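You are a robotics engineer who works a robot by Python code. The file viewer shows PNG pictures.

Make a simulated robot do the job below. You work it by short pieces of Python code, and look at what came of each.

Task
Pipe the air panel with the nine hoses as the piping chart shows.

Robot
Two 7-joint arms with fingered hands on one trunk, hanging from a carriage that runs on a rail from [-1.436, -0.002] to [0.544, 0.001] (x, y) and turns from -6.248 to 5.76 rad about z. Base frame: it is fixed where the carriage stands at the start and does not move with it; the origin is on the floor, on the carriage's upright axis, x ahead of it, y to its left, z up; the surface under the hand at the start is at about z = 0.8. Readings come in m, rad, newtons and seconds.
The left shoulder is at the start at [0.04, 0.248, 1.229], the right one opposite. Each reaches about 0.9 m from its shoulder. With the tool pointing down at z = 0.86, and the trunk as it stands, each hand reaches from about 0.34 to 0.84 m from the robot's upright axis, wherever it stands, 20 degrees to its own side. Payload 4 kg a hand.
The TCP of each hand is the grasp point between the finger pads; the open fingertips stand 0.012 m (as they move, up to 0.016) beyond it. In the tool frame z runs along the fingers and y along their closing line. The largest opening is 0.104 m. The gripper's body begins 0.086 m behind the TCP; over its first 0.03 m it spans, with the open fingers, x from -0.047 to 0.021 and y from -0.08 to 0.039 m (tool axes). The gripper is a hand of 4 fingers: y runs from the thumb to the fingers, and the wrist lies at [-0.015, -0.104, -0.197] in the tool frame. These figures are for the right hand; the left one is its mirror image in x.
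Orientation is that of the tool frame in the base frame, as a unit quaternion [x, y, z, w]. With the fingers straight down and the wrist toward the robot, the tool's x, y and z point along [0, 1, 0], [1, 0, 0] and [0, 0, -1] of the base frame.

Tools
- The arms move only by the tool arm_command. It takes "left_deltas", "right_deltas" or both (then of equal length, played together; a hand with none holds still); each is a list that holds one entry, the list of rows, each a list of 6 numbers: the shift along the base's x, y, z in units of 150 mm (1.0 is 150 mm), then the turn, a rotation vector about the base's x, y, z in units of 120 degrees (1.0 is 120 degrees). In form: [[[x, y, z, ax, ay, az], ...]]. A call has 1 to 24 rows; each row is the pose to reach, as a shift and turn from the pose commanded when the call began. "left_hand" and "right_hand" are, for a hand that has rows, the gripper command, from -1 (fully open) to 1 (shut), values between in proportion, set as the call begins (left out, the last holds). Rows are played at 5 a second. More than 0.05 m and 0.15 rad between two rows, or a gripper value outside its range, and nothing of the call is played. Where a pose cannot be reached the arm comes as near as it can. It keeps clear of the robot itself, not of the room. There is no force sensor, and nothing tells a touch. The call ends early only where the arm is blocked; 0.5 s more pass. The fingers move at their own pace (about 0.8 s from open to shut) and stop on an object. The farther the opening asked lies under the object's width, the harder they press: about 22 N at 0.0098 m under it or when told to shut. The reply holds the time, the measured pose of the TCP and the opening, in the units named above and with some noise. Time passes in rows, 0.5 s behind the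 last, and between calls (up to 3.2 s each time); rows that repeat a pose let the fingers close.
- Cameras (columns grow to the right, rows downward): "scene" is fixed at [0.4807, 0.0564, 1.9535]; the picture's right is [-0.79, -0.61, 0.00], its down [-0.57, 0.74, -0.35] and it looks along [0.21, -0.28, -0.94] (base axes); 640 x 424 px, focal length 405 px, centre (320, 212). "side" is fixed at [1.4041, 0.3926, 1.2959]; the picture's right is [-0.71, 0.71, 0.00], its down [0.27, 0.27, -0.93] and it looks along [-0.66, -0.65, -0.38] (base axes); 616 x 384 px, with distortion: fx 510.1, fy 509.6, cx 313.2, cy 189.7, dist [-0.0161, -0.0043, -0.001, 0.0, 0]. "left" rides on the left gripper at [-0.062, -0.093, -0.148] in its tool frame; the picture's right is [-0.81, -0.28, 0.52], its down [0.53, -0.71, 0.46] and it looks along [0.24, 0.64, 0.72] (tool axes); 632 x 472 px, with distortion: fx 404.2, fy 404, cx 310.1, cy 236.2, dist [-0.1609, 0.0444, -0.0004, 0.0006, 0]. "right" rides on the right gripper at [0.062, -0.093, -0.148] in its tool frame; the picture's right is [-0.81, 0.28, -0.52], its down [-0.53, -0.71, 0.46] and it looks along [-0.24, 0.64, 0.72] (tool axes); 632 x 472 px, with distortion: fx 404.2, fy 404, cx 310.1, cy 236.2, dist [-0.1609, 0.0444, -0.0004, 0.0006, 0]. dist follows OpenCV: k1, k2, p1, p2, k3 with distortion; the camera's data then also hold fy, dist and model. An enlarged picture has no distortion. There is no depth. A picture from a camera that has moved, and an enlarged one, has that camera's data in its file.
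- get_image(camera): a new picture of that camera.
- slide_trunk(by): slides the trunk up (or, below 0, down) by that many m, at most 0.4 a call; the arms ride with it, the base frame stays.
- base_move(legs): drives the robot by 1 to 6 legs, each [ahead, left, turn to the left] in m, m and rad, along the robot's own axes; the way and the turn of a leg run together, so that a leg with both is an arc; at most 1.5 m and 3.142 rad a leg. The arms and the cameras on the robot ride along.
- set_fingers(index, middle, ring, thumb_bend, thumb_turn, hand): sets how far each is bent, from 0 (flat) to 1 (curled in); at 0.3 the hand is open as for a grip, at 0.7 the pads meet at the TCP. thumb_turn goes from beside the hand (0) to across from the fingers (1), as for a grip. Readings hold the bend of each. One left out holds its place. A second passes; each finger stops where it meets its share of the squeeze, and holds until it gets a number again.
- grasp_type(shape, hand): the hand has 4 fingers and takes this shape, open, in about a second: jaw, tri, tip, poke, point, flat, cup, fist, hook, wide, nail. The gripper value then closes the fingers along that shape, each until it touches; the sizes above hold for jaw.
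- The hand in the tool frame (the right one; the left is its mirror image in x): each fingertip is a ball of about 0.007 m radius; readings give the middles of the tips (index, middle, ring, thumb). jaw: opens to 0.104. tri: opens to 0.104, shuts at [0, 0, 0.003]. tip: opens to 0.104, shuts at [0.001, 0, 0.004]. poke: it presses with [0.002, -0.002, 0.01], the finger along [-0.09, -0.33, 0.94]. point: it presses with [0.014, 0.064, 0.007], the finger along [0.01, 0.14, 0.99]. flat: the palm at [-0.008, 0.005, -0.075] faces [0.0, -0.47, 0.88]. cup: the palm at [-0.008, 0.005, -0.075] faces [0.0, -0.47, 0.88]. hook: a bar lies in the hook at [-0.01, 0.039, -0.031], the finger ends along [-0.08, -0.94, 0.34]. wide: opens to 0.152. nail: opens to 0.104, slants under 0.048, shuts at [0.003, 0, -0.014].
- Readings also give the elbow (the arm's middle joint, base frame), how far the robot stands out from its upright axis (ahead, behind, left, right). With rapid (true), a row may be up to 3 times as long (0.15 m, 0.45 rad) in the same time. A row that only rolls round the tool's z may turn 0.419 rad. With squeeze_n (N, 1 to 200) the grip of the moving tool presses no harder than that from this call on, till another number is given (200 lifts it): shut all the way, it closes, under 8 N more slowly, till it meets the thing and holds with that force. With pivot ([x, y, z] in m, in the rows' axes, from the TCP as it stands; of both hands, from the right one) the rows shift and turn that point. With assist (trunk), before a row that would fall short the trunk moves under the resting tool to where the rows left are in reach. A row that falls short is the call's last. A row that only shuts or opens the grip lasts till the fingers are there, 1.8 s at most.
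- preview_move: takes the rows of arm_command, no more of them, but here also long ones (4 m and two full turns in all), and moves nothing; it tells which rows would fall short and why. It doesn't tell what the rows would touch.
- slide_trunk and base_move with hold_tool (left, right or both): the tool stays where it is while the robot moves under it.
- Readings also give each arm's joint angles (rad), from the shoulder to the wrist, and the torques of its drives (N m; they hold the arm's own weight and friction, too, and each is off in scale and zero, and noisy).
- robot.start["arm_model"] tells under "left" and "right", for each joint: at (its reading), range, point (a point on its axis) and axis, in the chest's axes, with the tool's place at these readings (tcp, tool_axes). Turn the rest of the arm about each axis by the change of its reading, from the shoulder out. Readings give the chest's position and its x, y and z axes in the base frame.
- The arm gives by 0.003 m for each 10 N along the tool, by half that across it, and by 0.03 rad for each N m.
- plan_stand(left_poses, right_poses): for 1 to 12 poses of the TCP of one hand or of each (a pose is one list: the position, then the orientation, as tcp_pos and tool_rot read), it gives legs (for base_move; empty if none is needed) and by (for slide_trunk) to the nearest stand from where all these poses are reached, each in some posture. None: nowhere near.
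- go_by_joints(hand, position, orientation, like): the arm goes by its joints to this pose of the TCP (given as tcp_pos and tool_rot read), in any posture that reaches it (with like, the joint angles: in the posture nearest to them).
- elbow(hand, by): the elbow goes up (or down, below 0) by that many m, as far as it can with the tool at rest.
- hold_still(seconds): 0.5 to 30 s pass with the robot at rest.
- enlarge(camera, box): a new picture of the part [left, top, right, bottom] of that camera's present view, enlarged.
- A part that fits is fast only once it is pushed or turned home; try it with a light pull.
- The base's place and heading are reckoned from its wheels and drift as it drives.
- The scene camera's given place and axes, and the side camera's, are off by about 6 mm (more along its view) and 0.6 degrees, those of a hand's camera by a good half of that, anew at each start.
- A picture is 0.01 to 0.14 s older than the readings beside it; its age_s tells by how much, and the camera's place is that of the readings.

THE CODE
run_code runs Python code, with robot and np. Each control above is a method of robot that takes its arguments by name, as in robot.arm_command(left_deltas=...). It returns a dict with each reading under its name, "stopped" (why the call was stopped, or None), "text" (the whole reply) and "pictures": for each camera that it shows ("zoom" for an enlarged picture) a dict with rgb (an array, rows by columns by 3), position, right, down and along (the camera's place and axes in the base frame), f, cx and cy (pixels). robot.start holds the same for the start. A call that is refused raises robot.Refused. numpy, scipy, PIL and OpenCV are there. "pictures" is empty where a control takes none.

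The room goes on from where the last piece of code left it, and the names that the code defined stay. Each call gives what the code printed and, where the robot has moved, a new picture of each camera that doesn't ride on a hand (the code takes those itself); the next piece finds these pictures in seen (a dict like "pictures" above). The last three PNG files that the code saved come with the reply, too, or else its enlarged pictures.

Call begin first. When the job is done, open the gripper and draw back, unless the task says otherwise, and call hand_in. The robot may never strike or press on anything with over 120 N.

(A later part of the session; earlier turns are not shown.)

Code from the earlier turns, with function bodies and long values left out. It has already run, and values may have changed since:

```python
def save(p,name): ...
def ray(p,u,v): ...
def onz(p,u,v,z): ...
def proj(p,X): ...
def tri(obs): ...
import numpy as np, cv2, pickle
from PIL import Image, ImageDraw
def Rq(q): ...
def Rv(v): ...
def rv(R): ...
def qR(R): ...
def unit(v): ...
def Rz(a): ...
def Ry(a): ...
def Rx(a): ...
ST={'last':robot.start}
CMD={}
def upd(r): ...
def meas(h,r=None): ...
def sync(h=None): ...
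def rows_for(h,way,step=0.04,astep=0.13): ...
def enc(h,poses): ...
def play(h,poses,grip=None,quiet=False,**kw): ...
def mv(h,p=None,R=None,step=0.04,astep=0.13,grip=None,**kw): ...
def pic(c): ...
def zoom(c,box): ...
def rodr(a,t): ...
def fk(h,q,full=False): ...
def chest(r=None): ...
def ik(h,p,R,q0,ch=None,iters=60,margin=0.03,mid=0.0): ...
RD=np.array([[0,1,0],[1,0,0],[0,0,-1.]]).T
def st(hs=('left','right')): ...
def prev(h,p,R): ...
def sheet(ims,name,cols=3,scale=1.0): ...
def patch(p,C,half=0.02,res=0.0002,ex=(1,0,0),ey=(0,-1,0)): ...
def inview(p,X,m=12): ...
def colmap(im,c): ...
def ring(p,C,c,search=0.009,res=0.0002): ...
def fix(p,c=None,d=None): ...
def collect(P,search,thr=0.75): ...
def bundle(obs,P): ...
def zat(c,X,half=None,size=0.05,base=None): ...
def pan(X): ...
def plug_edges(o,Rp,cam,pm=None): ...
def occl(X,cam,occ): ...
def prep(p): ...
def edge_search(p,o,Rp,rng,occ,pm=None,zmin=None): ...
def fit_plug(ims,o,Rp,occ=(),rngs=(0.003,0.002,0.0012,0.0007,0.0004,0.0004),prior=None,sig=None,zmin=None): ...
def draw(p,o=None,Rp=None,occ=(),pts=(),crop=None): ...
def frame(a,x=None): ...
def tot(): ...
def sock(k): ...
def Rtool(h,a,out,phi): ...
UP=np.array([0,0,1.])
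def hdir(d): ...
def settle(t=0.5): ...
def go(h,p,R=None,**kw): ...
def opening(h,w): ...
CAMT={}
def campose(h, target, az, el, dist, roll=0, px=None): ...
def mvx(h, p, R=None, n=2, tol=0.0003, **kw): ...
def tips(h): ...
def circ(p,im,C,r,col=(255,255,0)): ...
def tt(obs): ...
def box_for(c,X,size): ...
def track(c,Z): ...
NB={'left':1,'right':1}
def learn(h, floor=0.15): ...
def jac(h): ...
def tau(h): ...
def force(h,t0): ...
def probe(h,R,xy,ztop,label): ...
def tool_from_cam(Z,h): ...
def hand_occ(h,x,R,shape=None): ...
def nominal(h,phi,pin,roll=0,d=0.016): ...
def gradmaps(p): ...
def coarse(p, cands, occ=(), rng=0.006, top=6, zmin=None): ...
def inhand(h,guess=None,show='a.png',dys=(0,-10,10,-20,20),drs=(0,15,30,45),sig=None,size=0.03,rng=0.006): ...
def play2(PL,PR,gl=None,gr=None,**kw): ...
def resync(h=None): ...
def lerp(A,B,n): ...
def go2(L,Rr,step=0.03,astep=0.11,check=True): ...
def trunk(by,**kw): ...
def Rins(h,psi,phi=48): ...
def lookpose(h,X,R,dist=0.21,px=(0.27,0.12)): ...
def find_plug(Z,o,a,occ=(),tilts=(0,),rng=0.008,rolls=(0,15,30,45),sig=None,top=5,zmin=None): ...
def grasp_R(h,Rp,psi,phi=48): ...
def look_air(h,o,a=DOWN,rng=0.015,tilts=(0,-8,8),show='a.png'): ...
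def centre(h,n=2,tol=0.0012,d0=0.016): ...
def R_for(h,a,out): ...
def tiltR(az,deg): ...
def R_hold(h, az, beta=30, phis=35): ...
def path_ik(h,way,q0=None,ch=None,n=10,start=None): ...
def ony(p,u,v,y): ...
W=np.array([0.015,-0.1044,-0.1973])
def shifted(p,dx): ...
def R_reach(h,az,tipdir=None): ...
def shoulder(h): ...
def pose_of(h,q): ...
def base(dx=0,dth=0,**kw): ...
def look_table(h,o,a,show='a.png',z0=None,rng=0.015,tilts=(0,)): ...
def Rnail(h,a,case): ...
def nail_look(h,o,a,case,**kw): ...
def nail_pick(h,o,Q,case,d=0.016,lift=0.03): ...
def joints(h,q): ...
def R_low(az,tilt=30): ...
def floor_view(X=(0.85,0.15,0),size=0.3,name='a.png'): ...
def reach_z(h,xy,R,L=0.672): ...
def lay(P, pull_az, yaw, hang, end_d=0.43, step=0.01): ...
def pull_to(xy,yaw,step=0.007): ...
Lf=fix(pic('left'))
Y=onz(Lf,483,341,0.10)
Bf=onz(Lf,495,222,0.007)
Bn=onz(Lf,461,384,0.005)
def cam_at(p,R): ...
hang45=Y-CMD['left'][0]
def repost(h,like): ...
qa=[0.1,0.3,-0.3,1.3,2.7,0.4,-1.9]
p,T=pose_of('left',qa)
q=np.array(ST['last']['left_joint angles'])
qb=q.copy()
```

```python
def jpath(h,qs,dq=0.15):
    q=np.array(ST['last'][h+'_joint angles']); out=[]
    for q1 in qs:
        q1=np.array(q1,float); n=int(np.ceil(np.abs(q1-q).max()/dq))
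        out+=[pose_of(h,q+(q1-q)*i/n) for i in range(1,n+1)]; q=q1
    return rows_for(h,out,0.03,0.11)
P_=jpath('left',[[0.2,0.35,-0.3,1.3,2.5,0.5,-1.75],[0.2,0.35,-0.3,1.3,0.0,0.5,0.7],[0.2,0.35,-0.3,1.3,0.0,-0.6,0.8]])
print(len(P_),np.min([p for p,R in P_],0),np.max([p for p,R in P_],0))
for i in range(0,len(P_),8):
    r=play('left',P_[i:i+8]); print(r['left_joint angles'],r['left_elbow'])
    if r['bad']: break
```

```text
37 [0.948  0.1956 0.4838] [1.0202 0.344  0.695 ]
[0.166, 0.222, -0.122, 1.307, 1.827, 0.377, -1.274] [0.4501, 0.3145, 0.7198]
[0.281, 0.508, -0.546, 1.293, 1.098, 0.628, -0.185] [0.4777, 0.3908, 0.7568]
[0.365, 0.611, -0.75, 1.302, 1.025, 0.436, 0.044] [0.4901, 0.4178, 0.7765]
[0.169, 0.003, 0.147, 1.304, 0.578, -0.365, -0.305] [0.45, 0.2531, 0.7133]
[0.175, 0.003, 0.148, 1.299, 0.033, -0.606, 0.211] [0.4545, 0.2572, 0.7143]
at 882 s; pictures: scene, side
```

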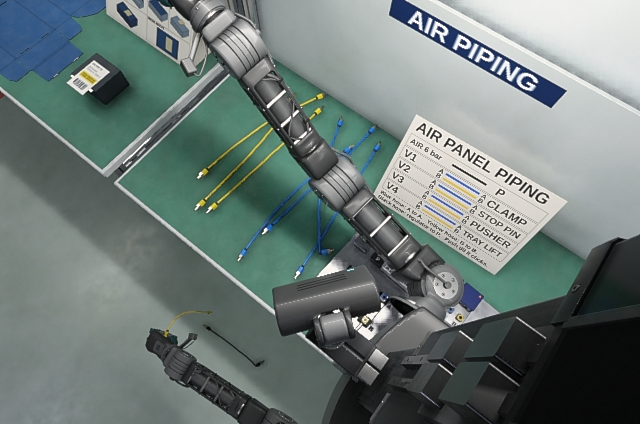

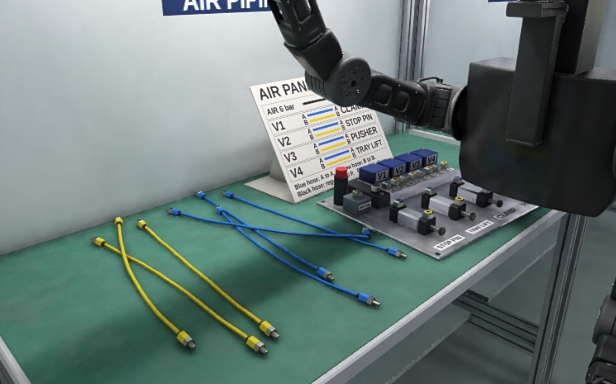

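```python
r=go('left',[0.78,0.24,0.53],R_low(45,10),step=0.025,astep=0.1); settle(4); st(['left'])
Lf=fix(pic('left')); save(Lf,'b.png')
hook=Bn+hdir(2)*0.085; P=hook-hdir(135)*0.10; print(hook,P)
lay(P,135,45,hang45); ims=[zat('scene',[0.78,0.25,0],size=0.17)]
for d in (0.47,0.55,0.61):
    pull_to(P[:2]+hdir(135)[:2]*d,45); ims.append(zat('scene',[0.78,0.25,0],size=0.17))
sheet(ims,'a.png',2,0.8); st(['left'])
```

```text
left [0.7793, 0.2407, 0.5312] q [-0.059, 0.119, -0.199, 1.855, -0.29, -1.515, 0.988] elb [0.3796, 0.2795, 0.706] open 0.0078
base [0.3269, -0.0, -0.004] chest [0.3264, 0.0003, 1.0289] out [0.803, 0.094, 0.34, 0.332] t 891.4
[0.7719 0.2174 0.005 ] [0.8426 0.1467 0.005 ]
hand [0.51  0.479 0.196]
hand [0.454 0.536 0.212]
hand [0.411 0.578 0.231]
left [0.4107, 0.5789, 0.2297] q [-0.204, 0.607, -0.216, 0.45, 1.517, -0.412, -0.318] elb [0.3404, 0.4252, 0.758] open 0.0079
base [0.3269, -0.0, -0.004] chest [0.3268, -0.0, 1.0286] out [0.803, 0.094, 0.661, 0.332] t 918.7
at 919 s; pictures: scene, side, b.png, a.png
```

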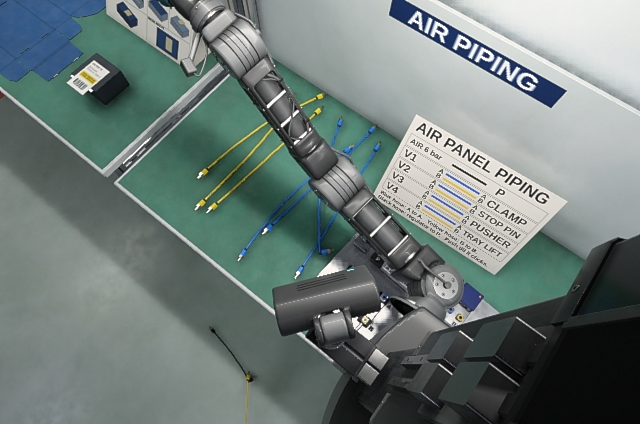

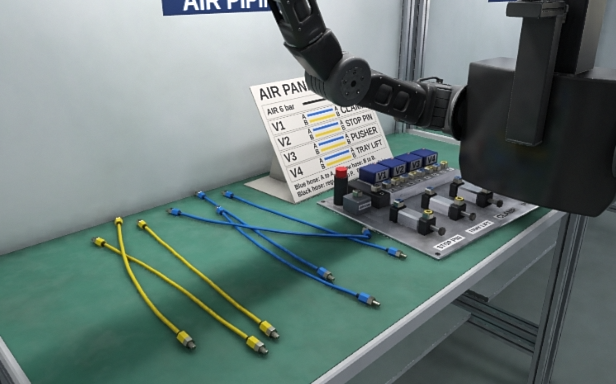

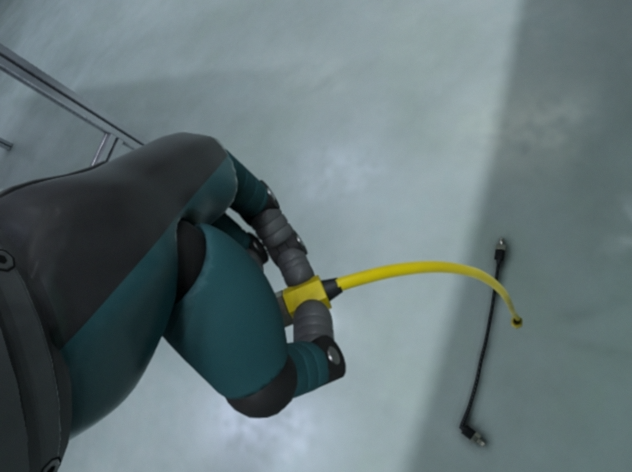

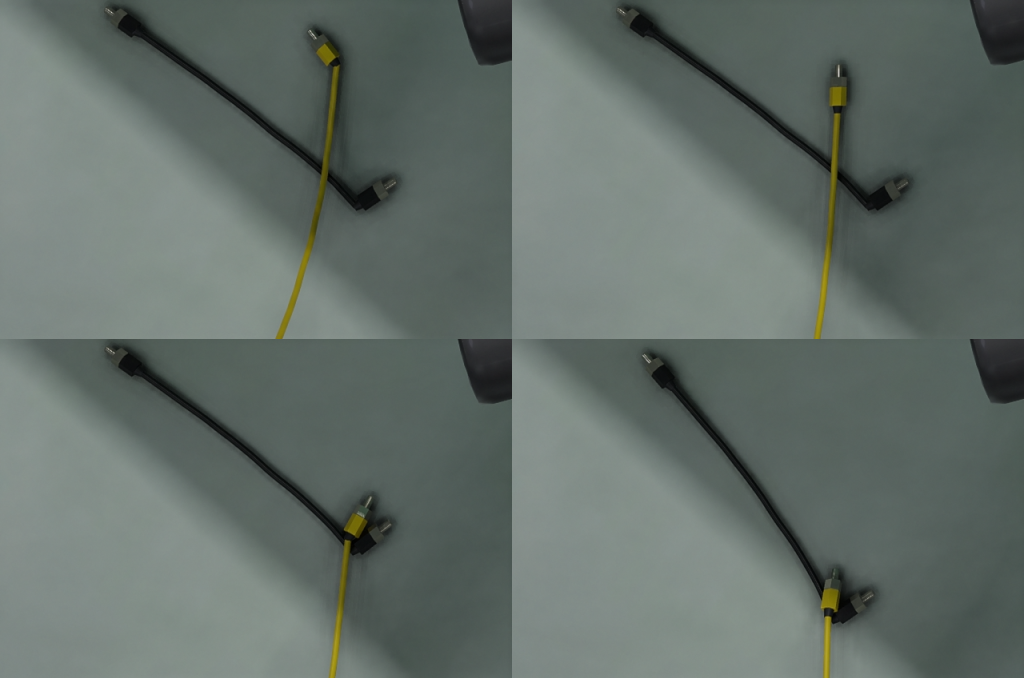

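```python
ims=[]
for xy in ((0.38,0.605),(0.35,0.635),(0.315,0.665),(0.28,0.69)):
    pull_to(xy,45); ims.append(zat('scene',[0.72,0.3,0],size=0.17))
sheet(ims,'a.png',2,0.8); st(['left'])
```

```text
hand [0.38  0.605 0.247]
hand [0.35  0.635 0.268]
hand [0.315 0.665 0.295]
hand [0.28  0.69  0.323]
left [0.279, 0.6919, 0.3226] q [-0.513, 0.738, 0.157, 0.45, 1.812, -0.627, -0.778] elb [0.2778, 0.4704, 0.8079] open 0.0077
base [0.3269, -0.0, -0.004] chest [0.3268, 0.0001, 1.0286] out [0.803, 0.127, 0.774, 0.332] t 928.3
at 928 s; pictures: scene, side, a.png
```

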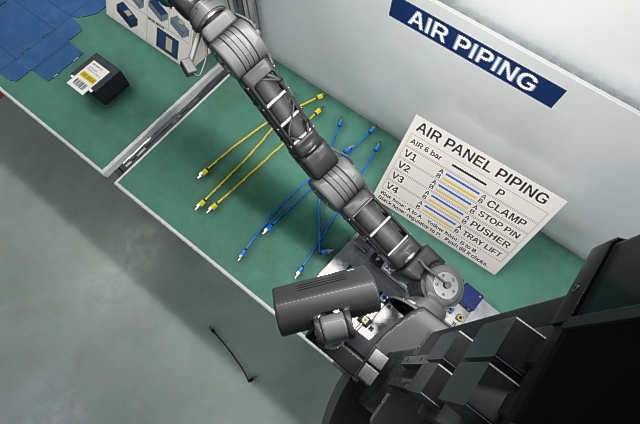

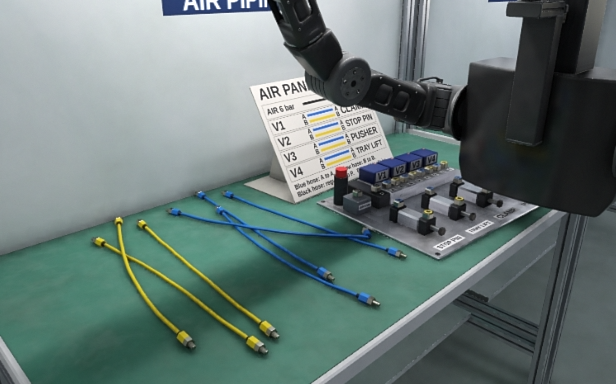

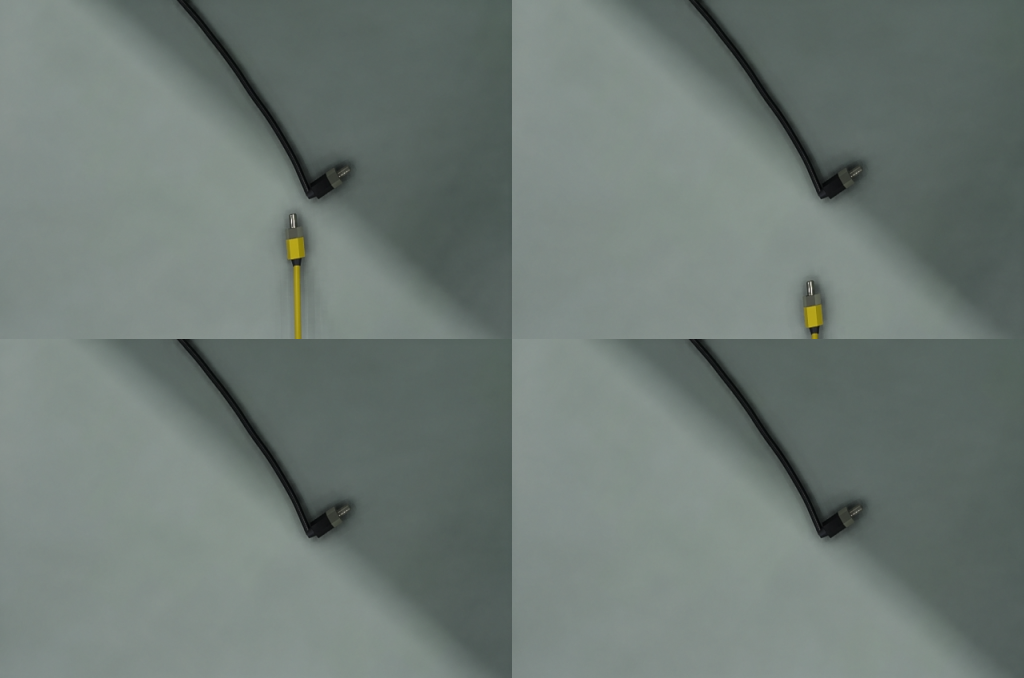

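```python
go('left',[0.50,0.55,0.40],R_low(45,15),step=0.025); go('left',[0.72,0.38,0.55],R_low(20,0),step=0.025); st(['left'])
ims=[]; UB=[]
for p,R in (([0.72,0.36,0.55],Rz(-30)@Ry(-10)@RD),([0.60,0.30,0.55],Rz(-60)@Ry(-15)@RD)):
    r=go('left',p,R,step=0.025,astep=0.1); settle(); st(['left']); UB.append(fix(pic('left')))
sheet(UB,'a.png',2)
im=inhand('left',None,None,dys=(0,-15,15),drs=(0,),sig=[0.001]*3+[0.2]*3)
```

```text
left [0.7227, 0.3793, 0.5491] q [-0.473, 0.742, -0.028, 2.093, 0.152, -1.026, 0.869] elb [0.2868, 0.466, 0.7987] open 0.0072
base [0.3269, -0.0, -0.004] chest [0.3263, 0.0002, 1.0264] out [0.803, 0.11, 0.546, 0.331] t 934.2
left [0.72, 0.3605, 0.5488] q [-0.391, 1.391, -0.421, 1.943, 0.684, -0.103, 0.368] elb [0.3683, 0.565, 0.9529] open 0.0072
base [0.3269, -0.0, -0.004] chest [0.3256, 0.0007, 1.0285] out [0.803, 0.094, 0.637, 0.332] t 937.2
left [0.6005, 0.3015, 0.5491] q [-0.272, 1.571, -0.808, 2.04, 0.206, 0.29, 0.508] elb [0.3851, 0.5711, 1.0016] open 0.0072
base [0.3269, -0.0, -0.004] chest [0.3258, 0.0007, 1.0285] out [0.803, 0.094, 0.639, 0.332] t 939.5
left pinch pt [ -3.3  -1.5 -11. ] phi -113.0 skew -0.8 roll(30=flat) 23 score 0.84
at 940 s; pictures: scene, side, a.png
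```

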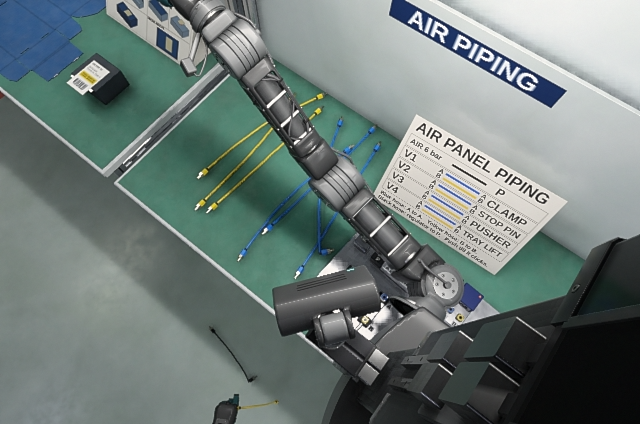

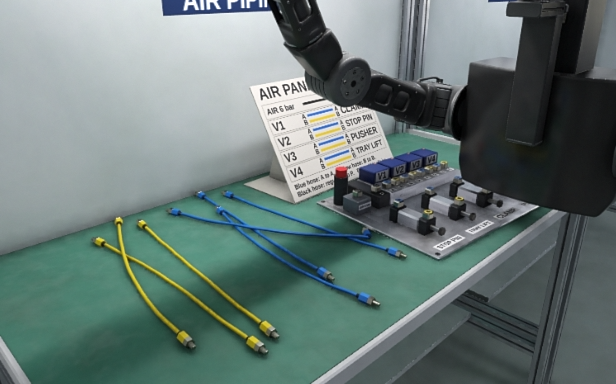

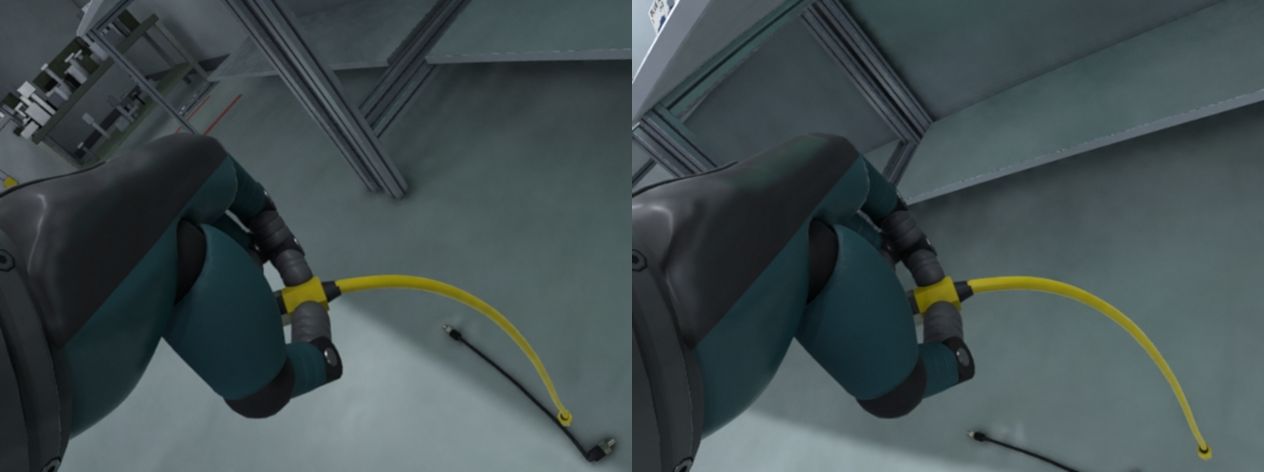

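```python
Xs,e=tri([(UB[0],428,58),(UB[1],273,201)]); print('shelf corner',Xs,e,onz(UB[1],630,93,Xs[2]),onz(UB[0],628,52,Xs[2]))
print('far',onz(UB[0],458,337,0.007),onz(UB[0],444,325,0.007),'near corner',onz(UB[0],590,459,0.005),'tip',onz(UB[0],615,440,0.007))
go('left',[0.75,0.40,0.60],Rz(0)@RD,step=0.03); 
trunk(0.30); st()
go('left',[0.80,0.40,1.10],Ry(-15)@RD,step=0.03); go('left',[0.85,0.30,1.33],Ry(-30)@RD,step=0.03); st(['left'])
```

```text
shelf corner [ 1.8971 -0.9166 -0.2317] [0.0113, 0.0113] [ 0.3237 -0.9233 -0.2317] [ 1.0588 -0.8909 -0.2317]
far [0.9306 0.2261 0.007 ] [0.9674 0.219  0.007 ] near corner [0.6649 0.2864 0.005 ] tip [0.6508 0.2471 0.007 ]
left [0.7461, 0.4007, 0.8982] q [-0.922, 2.299, -0.147, 2.08, 2.852, 0.524, -0.59] elb [0.5582, 0.4926, 1.4321] open 0.0072
right [1.1105, -0.2579, 1.7384] q [1.747, 0.091, -0.183, 0.84, -0.072, -0.654, 0.36] elb [0.6805, -0.2716, 1.4112] open 0.0387
base [0.3269, -0.0, -0.004] chest [0.3246, 0.002, 1.3251] out [0.807, 0.094, 0.573, 0.329] t 950.6
NOT MOVED left hand would fall short: row 1, 2, 3 (row 1: joint 2, 5 at its end (1 is at the shoulder); short by 0.033 m and 0.035 rad; another posture of the arm reaches the last pose; with assist the robot looks for a place from which the rows are in reach)
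left fingertips at the last pose, as now bent (base frame): [[0.854, 0.296, 1.349], [0.821, 0.308, 1.38], [0.816, 0.324, 1.387], [0.835, 0.296, 1.339]]
left [0.8012, 0.3986, 1.1017] q [-0.258, 2.454, -0.394, 2.297, 2.852, 0.433, -0.499] elb [0.4617, 0.464, 1.5569] open 0.0071
base [0.3269, -0.0, -0.004] chest [0.3244, 0.0028, 1.3292] out [0.807, 0.094, 0.54, 0.33] t 953.4
at 954 s; pictures: scene, side
```

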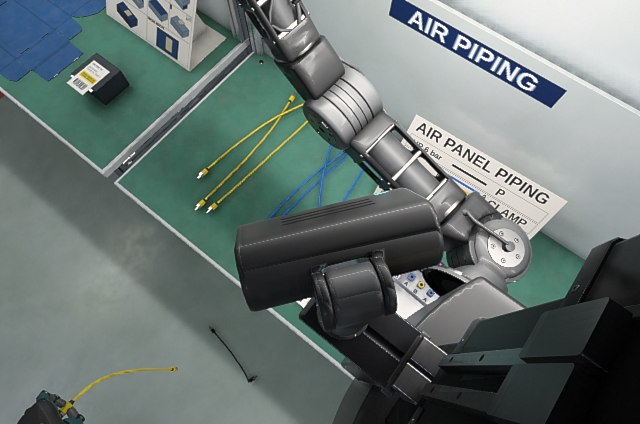

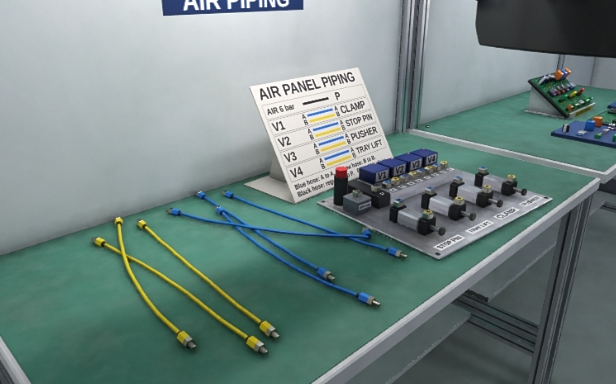

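```python
def joints_to(h,p,R,like):
    r=upd(robot.go_by_joints(hand=h,position=list(map(float,p)),orientation=list(map(float,qR(R))),like=list(map(float,like)))); CMD[h]=(np.array(p,float),R); NB[h]=3; settle(); learn(h); return r
try:
    joints_to('left',[0.92,0.40,1.12],Ry(-30)@RD,[0.6,0.6,-0.4,1.9,0.6,-0.9,0.3])
except robot.Refused as e: print(e)
st(['left']); im=inhand('left',None,None,dys=(0,-15,15),drs=(0,),sig=[0.001]*3+[0.2]*3)
```

```text
it found no way there; nothing moved
left [0.8012, 0.3986, 1.1017] q [-0.258, 2.454, -0.394, 2.297, 2.852, 0.433, -0.499] elb [0.4617, 0.464, 1.5569] open 0.0071
base [0.3269, -0.0, -0.004] chest [0.3244, 0.0028, 1.3292] out [0.807, 0.094, 0.54, 0.33] t 953.4
left pinch pt [ -2.5  -1.3 -11. ] phi -114.6 skew -1.2 roll(30=flat) 22 score 0.77
at 955 s; pictures: scene, side, 1227_zoom.png
```

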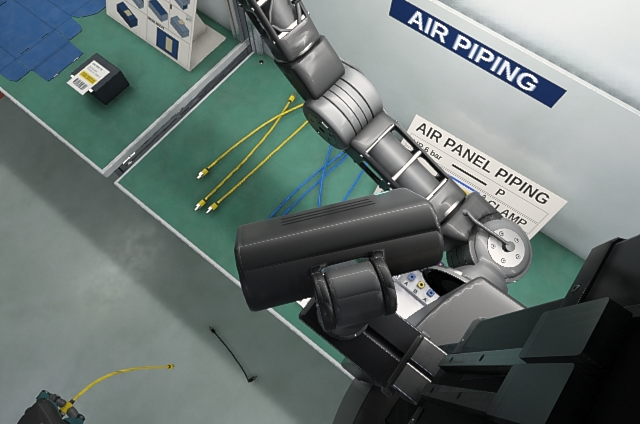

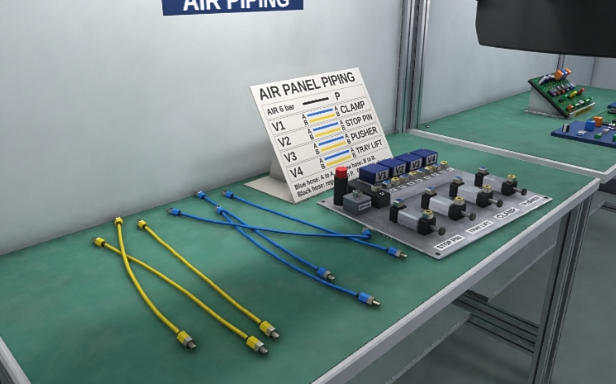

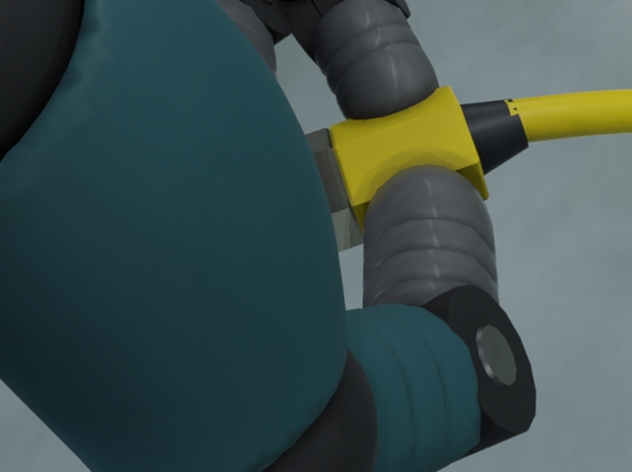

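```python
for i in range(3):
    r=upd(robot.elbow(hand='left',by=-0.15)); print(r['left_joint angles'],r['left_elbow'],r['text'][-200:] if r['stopped'] else '')
```

```text
[-0.258, 2.456, -0.393, 2.297, 2.854, 0.435, -0.499] [0.4617, 0.464, 1.5569] 
[-0.258, 2.456, -0.393, 2.297, 2.854, 0.435, -0.499] [0.4617, 0.464, 1.5569] 
[-0.258, 2.456, -0.393, 2.297, 2.854, 0.435, -0.499] [0.4617, 0.464, 1.5569]
at 957 s; pictures: scene, side
```

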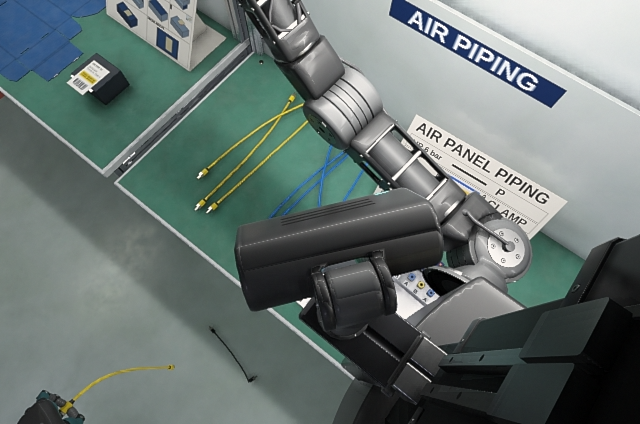

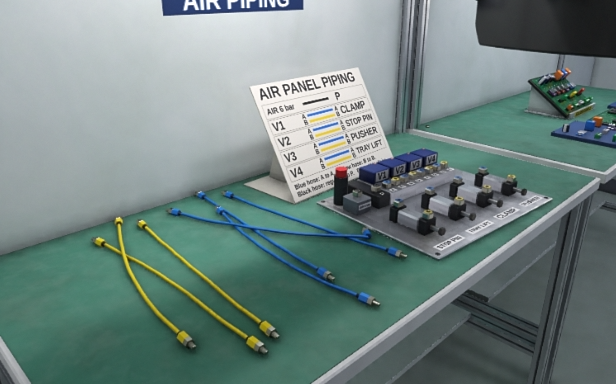

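```python
def steer(h,fn,n=12,dq=0.5):
    # fn(q) gives the wanted change of joints; small pieces, each from the measured posture
    for i in range(n):
        q=np.array(ST['last'][h+'_joint angles']); d=np.array(fn(q),float)
        if np.abs(d).max()<0.08: break
        d*=min(1,dq/np.abs(d).max()); r=play(h,jpath(h,[q+d])); print(r[h+'_joint angles'],r[h+'_tcp_pos'])
        if r['bad']: break
steer('left',lambda q:[0,-0.1*(q[1]>2.2),0,0,0.6-q[4],0.45-q[5],-(0.6-q[4])*0.9],n=8,dq=0.7)
steer('left',lambda q:[0,0,0,0,0,-0.5-q[5],0],n=3,dq=0.7)
for i in range(2):
    r=upd(robot.elbow(hand='left',by=-0.2)); print(r['left_joint angles'],r['left_elbow'],r['left_tcp_pos'])
```

```text
[-0.115, 2.196, -0.398, 2.293, 2.494, 0.257, -0.353] [0.803, 0.3331, 1.1195]
[0.148, 1.932, -0.515, 2.286, 2.278, 0.065, -0.351] [0.801, 0.2968, 1.1444]
[0.885, 1.735, -1.124, 2.274, 2.093, -0.03, -0.361] [0.8135, 0.2811, 1.1792]
[1.262, 1.721, -1.447, 2.271, 1.246, 0.12, 0.408] [0.83, 0.276, 1.2258]
[1.073, 1.717, -1.265, 2.265, 0.653, 0.463, 0.948] [0.7825, 0.2272, 1.263]
[1.045, 1.705, -1.229, 2.258, 0.66, -0.248, 0.949] [0.841, 0.3243, 1.1654]
[1.026, 1.696, -1.203, 2.251, 0.67, -0.508, 0.949] [0.8412, 0.3715, 1.1392]
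[2.477, 1.792, -2.538, 2.253, 0.805, -0.665, 0.641] [0.3582, 0.5721, 1.2605] [0.8412, 0.3715, 1.1391]
[2.475, 1.792, -2.536, 2.253, 0.805, -0.663, 0.641] [0.3582, 0.5721, 1.2605] [0.8413, 0.3716, 1.1394]
at 973 s; pictures: scene, side
```

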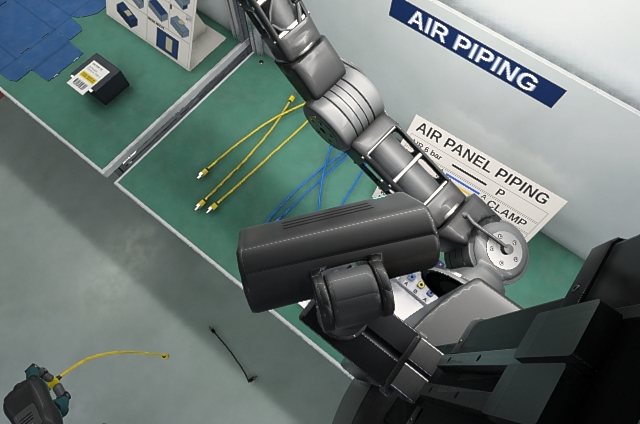

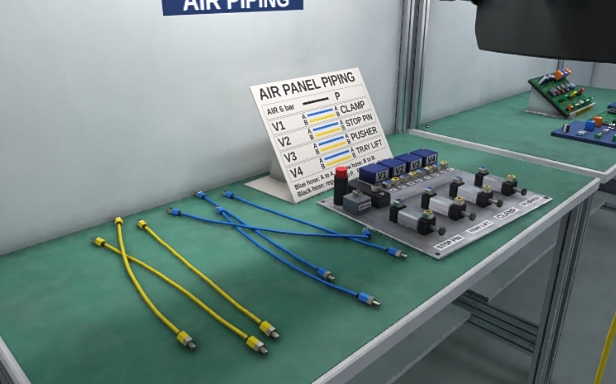

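```python
try:
    joints_to('left',[0.92,0.30,1.15],Ry(-30)@RD,[0.6,0.6,-0.4,1.9,0.6,-0.9,0.3])
except robot.Refused as e:
    print(e); r=upd(robot.elbow(hand='left',by=0.12)); print(r['left_joint angles'])
    steer('left',lambda q:[1.0-q[0],1.1-q[1],-1.0-q[2],0,0,0,0],n=6,dq=0.4)
st(['left']); im=inhand('left',None,None,dys=(0,-15,15),drs=(0,),sig=[0.001]*3+[0.2]*3)
```

```text
left [0.9203, 0.3009, 1.1499] q [0.436, 1.072, -0.438, 2.157, 0.365, -1.004, 0.892] elb [0.4629, 0.5272, 1.1835] open 0.007
base [0.3269, -0.0, -0.004] chest [0.325, 0.0005, 1.3209] out [0.808, 0.094, 0.611, 0.328] t 980.4
left pinch pt [ -2.3  -1.2 -11.8] phi -116.0 skew -0.4 roll(30=flat) 23 score 0.84
at 980 s; pictures: scene, side, 1246_zoom.png
```

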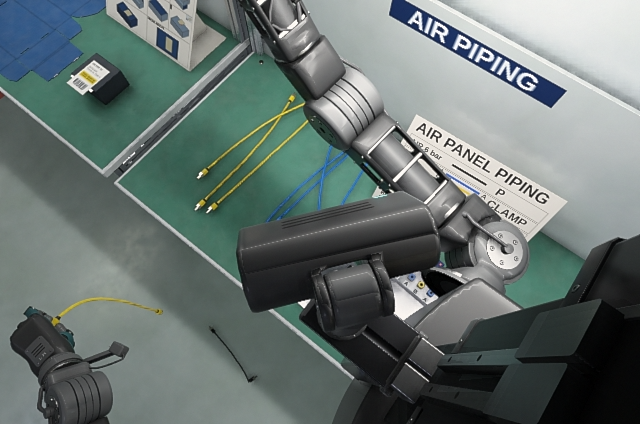

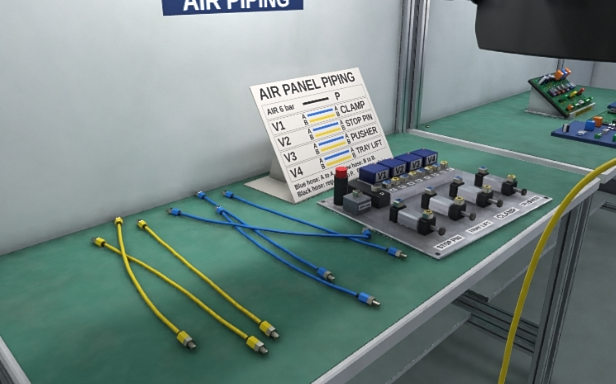

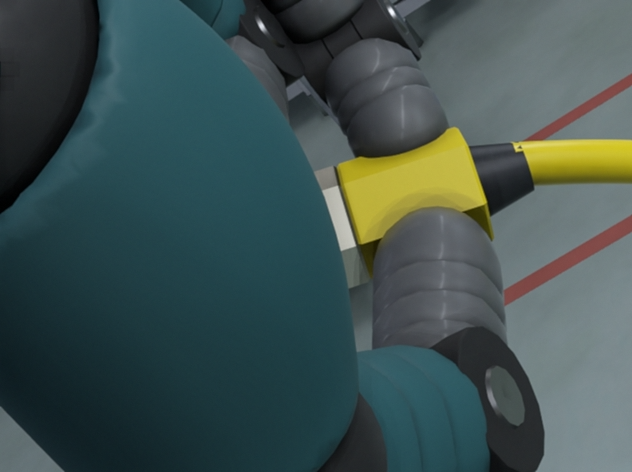

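```python
joints_to('right',[1.05,-0.45,1.33],Ry(-50)@RD,[0.8,0.89,-0.34,1.67,0.59,-0.78,0.43]); st(['right'])
go('left',[0.92,0.25,1.33],step=0.03); go('left',[0.92,-0.20,1.31],step=0.025); settle(2); st(['left'])
go('left',[0.915,-0.18,1.22],step=0.015); go('left',[0.91,-0.08,1.05],Ry(-12)@RD,step=0.02); go('left',[0.905,-0.06,0.90],RD,step=0.02)
save(zat('side',[0.92,-0.2,0.85],size=0.15),'a.png')
```

```text
right [1.0517, -0.4499, 1.3305] q [0.941, 1.096, -0.578, 1.592, 0.686, -0.543, 0.546] elb [0.5116, -0.5287, 1.242] open 0.0388
base [0.3269, -0.0, -0.004] chest [0.327, 0.0003, 1.3202] out [0.755, 0.094, 0.608, 0.604] t 983.7
left [0.9203, -0.2002, 1.309] q [1.555, -0.216, -1.253, 1.302, 0.302, -1.63, 1.264] elb [0.6784, 0.1514, 1.327] open 0.0069
base [0.3269, -0.0, -0.004] chest [0.3263, 0.0009, 1.3208] out [0.755, 0.094, 0.315, 0.604] t 992.6
at 999 s; pictures: scene, side, a.png
```

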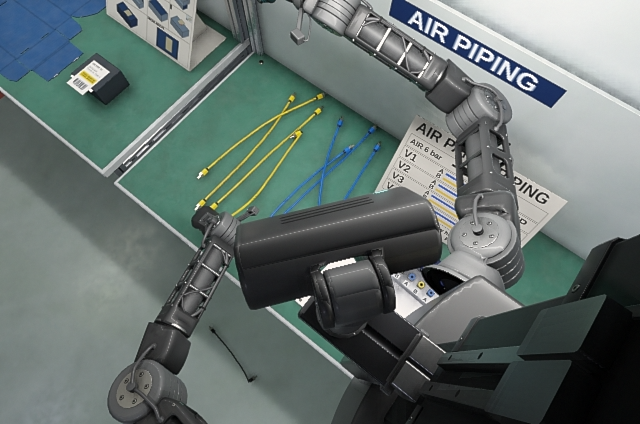

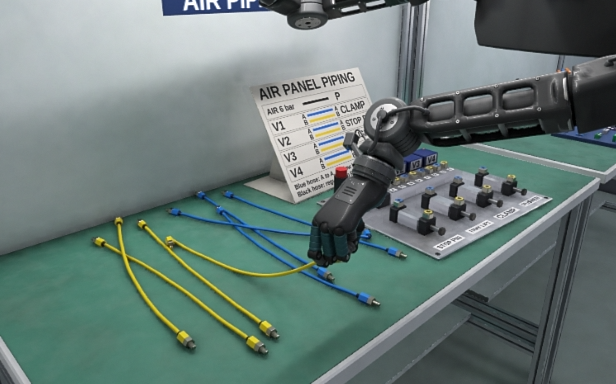

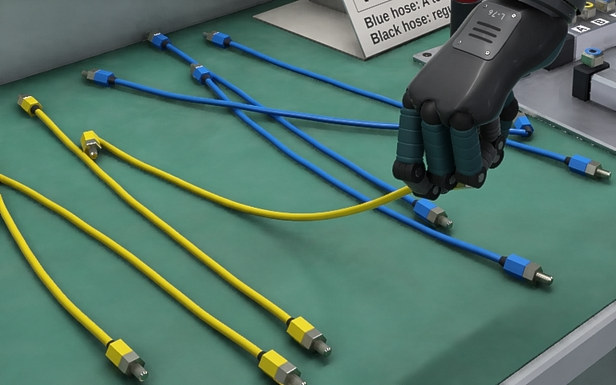

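```python
go('left',[0.905,-0.06,0.797],step=0.012); mv('left',grip=0.35); mv('left',CMD['left'][0]+UP*0.07,step=0.02)
o,Q,s,im=nail_look('left',np.array([0.905,-0.045,0.8]),hdir(90),'A',show=None); YO,YQ=o,Q
mv('left',CMD['left'][0]+UP*0.04)
upd(robot.grasp_type(shape='jaw',hand='left'))
def fingers(h,n=2,**kw):
    for i in range(n): r=upd(robot.set_fingers(hand=h,**kw))
    return np.array(r[h+'_fingertips'])
FT={}
for b in (0.0,0.05,0.1,0.15,0.2,0.25,0.3,0.35):
    FT[b]=fingers('left',index=b,middle=b,ring=b,thumb_bend=0.1); print(b,FT[b][:3].tolist(),np.round(np.linalg.norm(FT[b]-W,axis=1),4))
Image.fromarray(im).save('a.png')
```

```text
plug [ 0.9054 -0.0456  0.8054] moved [ 0.4 -0.6  1.7] axis [ 0.04  1.   -0.07] corner tilt 0 score 0.91
0.0 [[-0.012, 0.096, -0.0242], [0.0101, 0.106, -0.0187], [0.0318, 0.0971, -0.0239]] [0.2662 0.276  0.2664 0.1964]
0.05 [[-0.0112, 0.0906, -0.0192], [0.0104, 0.1001, -0.0136], [0.0315, 0.0918, -0.019]] [0.2654 0.2749 0.2656 0.1964]
0.1 [[-0.0097, 0.0864, -0.0125], [0.0097, 0.092, -0.0078], [0.0306, 0.0862, -0.0146]] [0.2668 0.273  0.2645 0.1949]
0.15 [[-0.0079, 0.0807, -0.0087], [0.0088, 0.0844, -0.0022], [0.0303, 0.0803, -0.0087]] [0.2652 0.2716 0.2644 0.1949]
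0.2 [[-0.0079, 0.0728, -0.0036], [0.0108, 0.0757, -0.0001], [0.0287, 0.0736, -0.0047]] [0.2635 0.2671 0.2626 0.1949]
0.25 [[-0.0071, 0.0661, 0.0009], [0.011, 0.0676, 0.0032], [0.0284, 0.0675, -0.0026]] [0.2624 0.2642 0.2601 0.1949]
0.3 [[-0.0065, 0.054, 0.0038], [0.0117, 0.0608, 0.0042], [0.0284, 0.06, -0.0001]] [0.2569 0.2606 0.2571 0.1949]
0.35 [[-0.006, 0.0523, 0.0042], [0.0107, 0.0524, 0.0037], [0.0284, 0.0543, 0.0007]] [0.2561 0.255  0.2541 0.1948]
at 1022 s; pictures: scene, side, a.png
```

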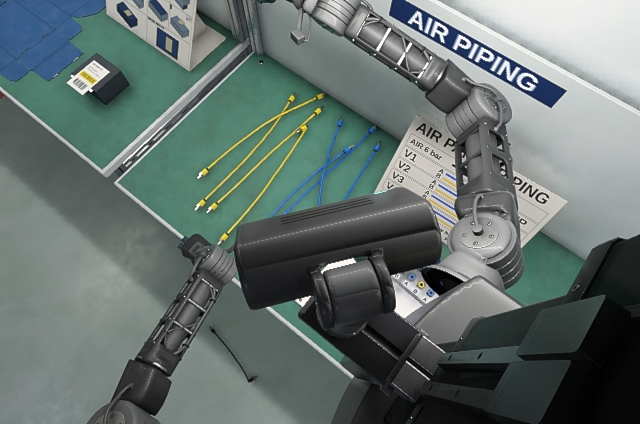

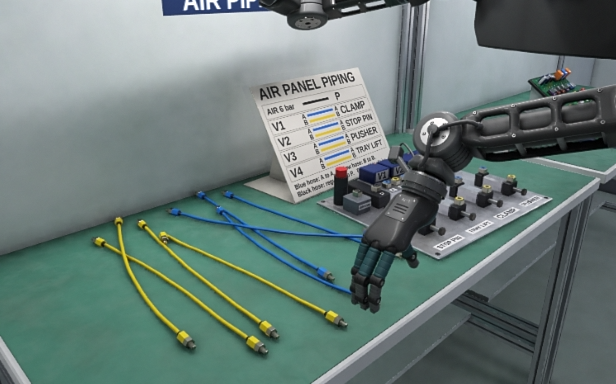

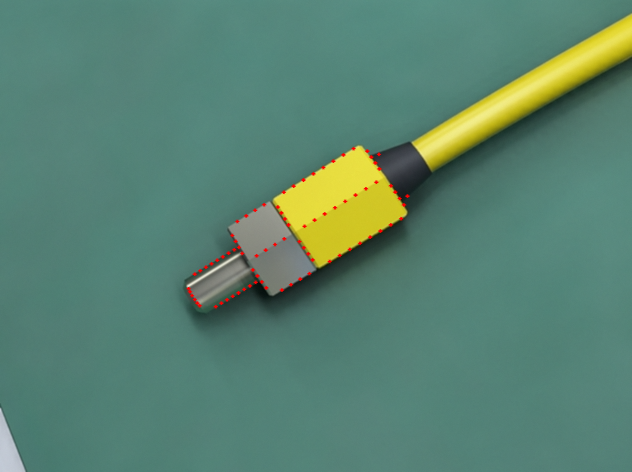

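```python
base(0.08)
GW=np.array([0.0,np.sin(np.radians(44.3)),np.cos(np.radians(44.3))])
WP=np.array([0.0105,0.0805,-0.0075])     # weave point in the left tool frame
def R_weave(az): return R_reach('left',az,GW)
ft=fingers('left',index=0.0,ring=0.0,middle=0.25,thumb_bend=0.1); print(ft)
a=unit(YQ[:,2]*[1,1,0]); az=np.degrees(np.arctan2(a[1],a[0]))-90; Rw=R_weave(az)
c=YO-a*0.014
go('left',c+UP*0.05-Rw@WP,Rw); learn('left'); settle(); st(['left'])
o,Q,s,im=look_table('left',YO,a,show=None,z0=0.8055)
c=o-a*0.014; g=c+UP*0.0035-Rw@WP
mv('left',g+UP*0.012); learn('left'); t0=tau('left'); mv('left',g,step=0.004); settle(); print(force('left',t0))
ims=[im,zat('left',c,size=0.04),zat('side',c,size=0.035)]
sheet(ims,'a.png',2)
```

```text
[[-0.0119  0.098  -0.0257]
 [ 0.0101  0.0672  0.0031]
 [ 0.0313  0.0982 -0.0236]
 [ 0.0007 -0.0751 -0.0052]]
left [0.8405, -0.0678, 0.9056] q [1.136, 0.105, -1.553, 1.236, 1.288, -1.463, 1.112] elb [0.7432, 0.2474, 1.1898] open 0.1599
base [0.4049, 0.0008, -0.01] chest [0.4051, 0.0017, 1.3256] out [0.755, 0.094, 0.318, 0.604] t 1029.6
plug [ 0.9055 -0.0437  0.8063] moved [0.1 1.9 0.8] axis [-0.01  1.    0.03] corner tilt 0 score 0.87
[-1.169  -0.0482  0.5666]
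at 1032 s; pictures: scene, side, a.png
```

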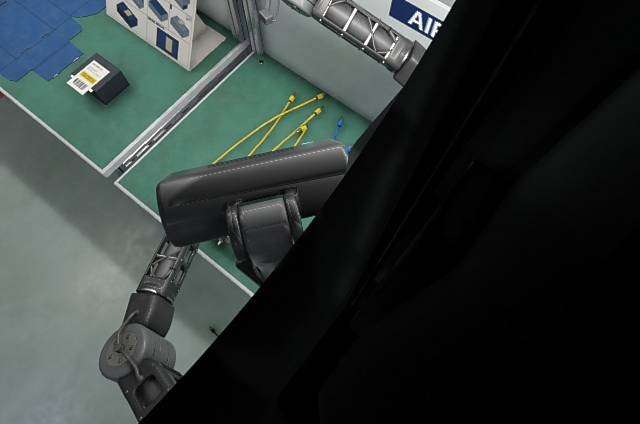

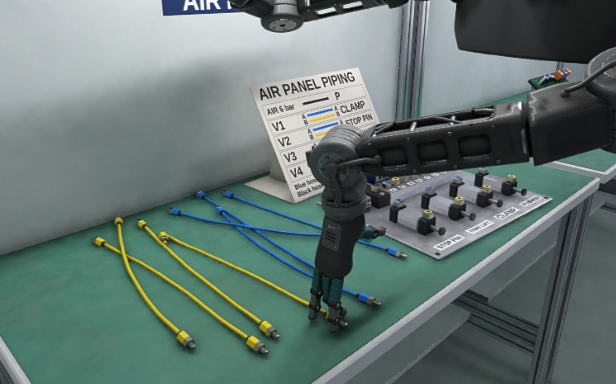

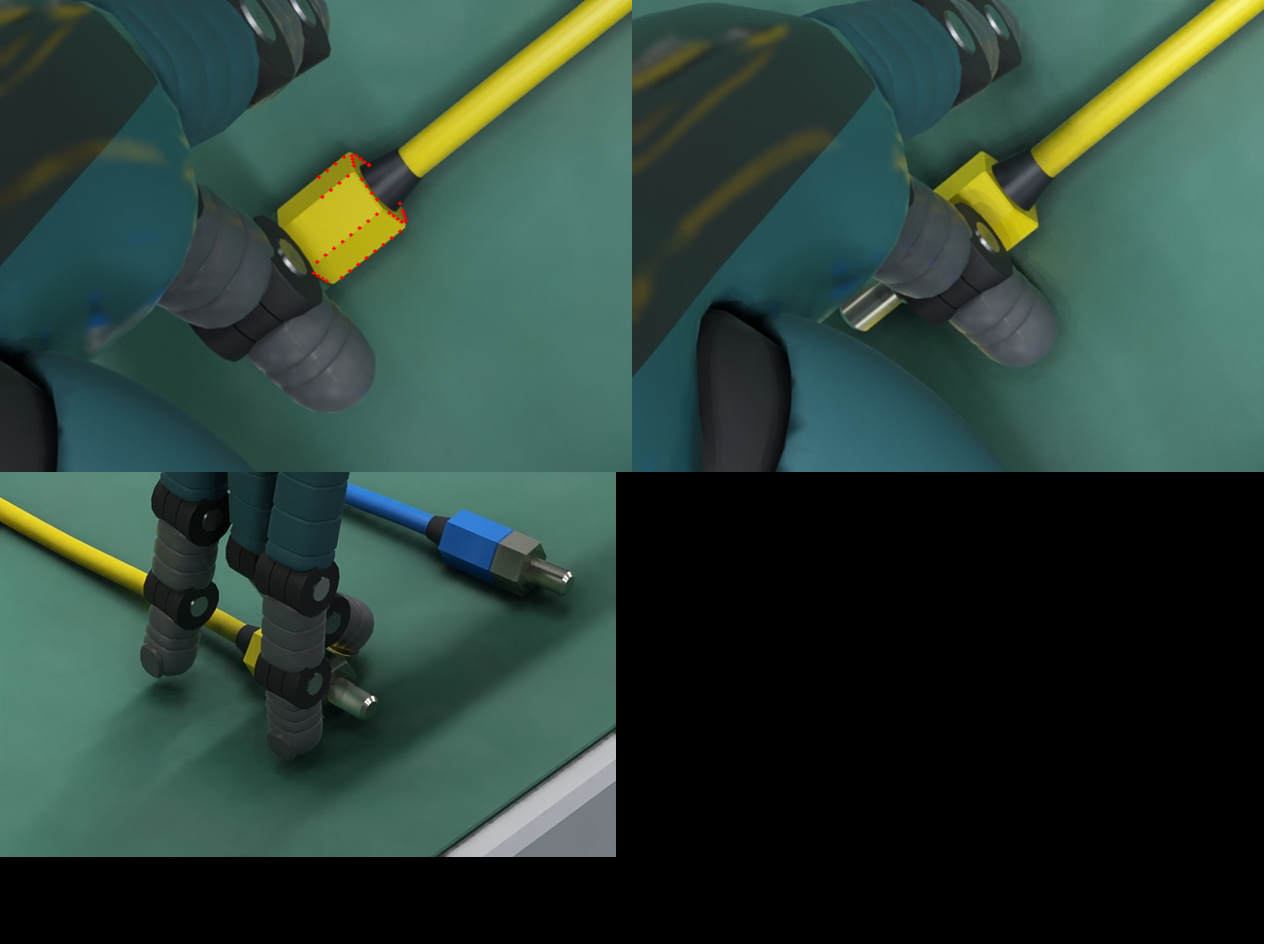

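```python
ims=[]
for b in (0.12,0.2,0.3):
    ft=fingers('left',n=1,index=b,ring=b); print(b,ft[:3].tolist(),ST['last']['left_bend'])
    if b>0.15: ims.append(zat('side',c,size=0.035))
mv('left',g+UP*0.025,step=0.005); settle(); print(ST['last']['left_fingertips'])
ims+=[zat('left',c+UP*0.02,size=0.04),zat('side',c+UP*0.015,size=0.035)]
sheet(ims,'a.png',2)
```

```text
0.12 [[-0.0074, 0.0822, -0.0105], [0.0133, 0.0653, 0.0035], [0.0298, 0.0842, -0.0121]] [0.13, 0.27, 0.12, 0.09, 0.98]
0.2 [[-0.0083, 0.0749, -0.0048], [0.0161, 0.0711, 0.0023], [0.0292, 0.071, -0.0038]] [0.18, 0.23, 0.23, 0.08, 0.97]
0.3 [[-0.0061, 0.066, -0.0014], [0.0121, 0.068, 0.0005], [0.0281, 0.0603, -0.0003]] [0.24, 0.25, 0.3, 0.08, 0.97]
[[-0.0044, 0.064, -0.0004], [0.0119, 0.0667, 0.0027], [0.0281, 0.0603, -0.0003], [0.0008, -0.0739, -0.0047]]
at 1038 s; pictures: scene, side, a.png
```

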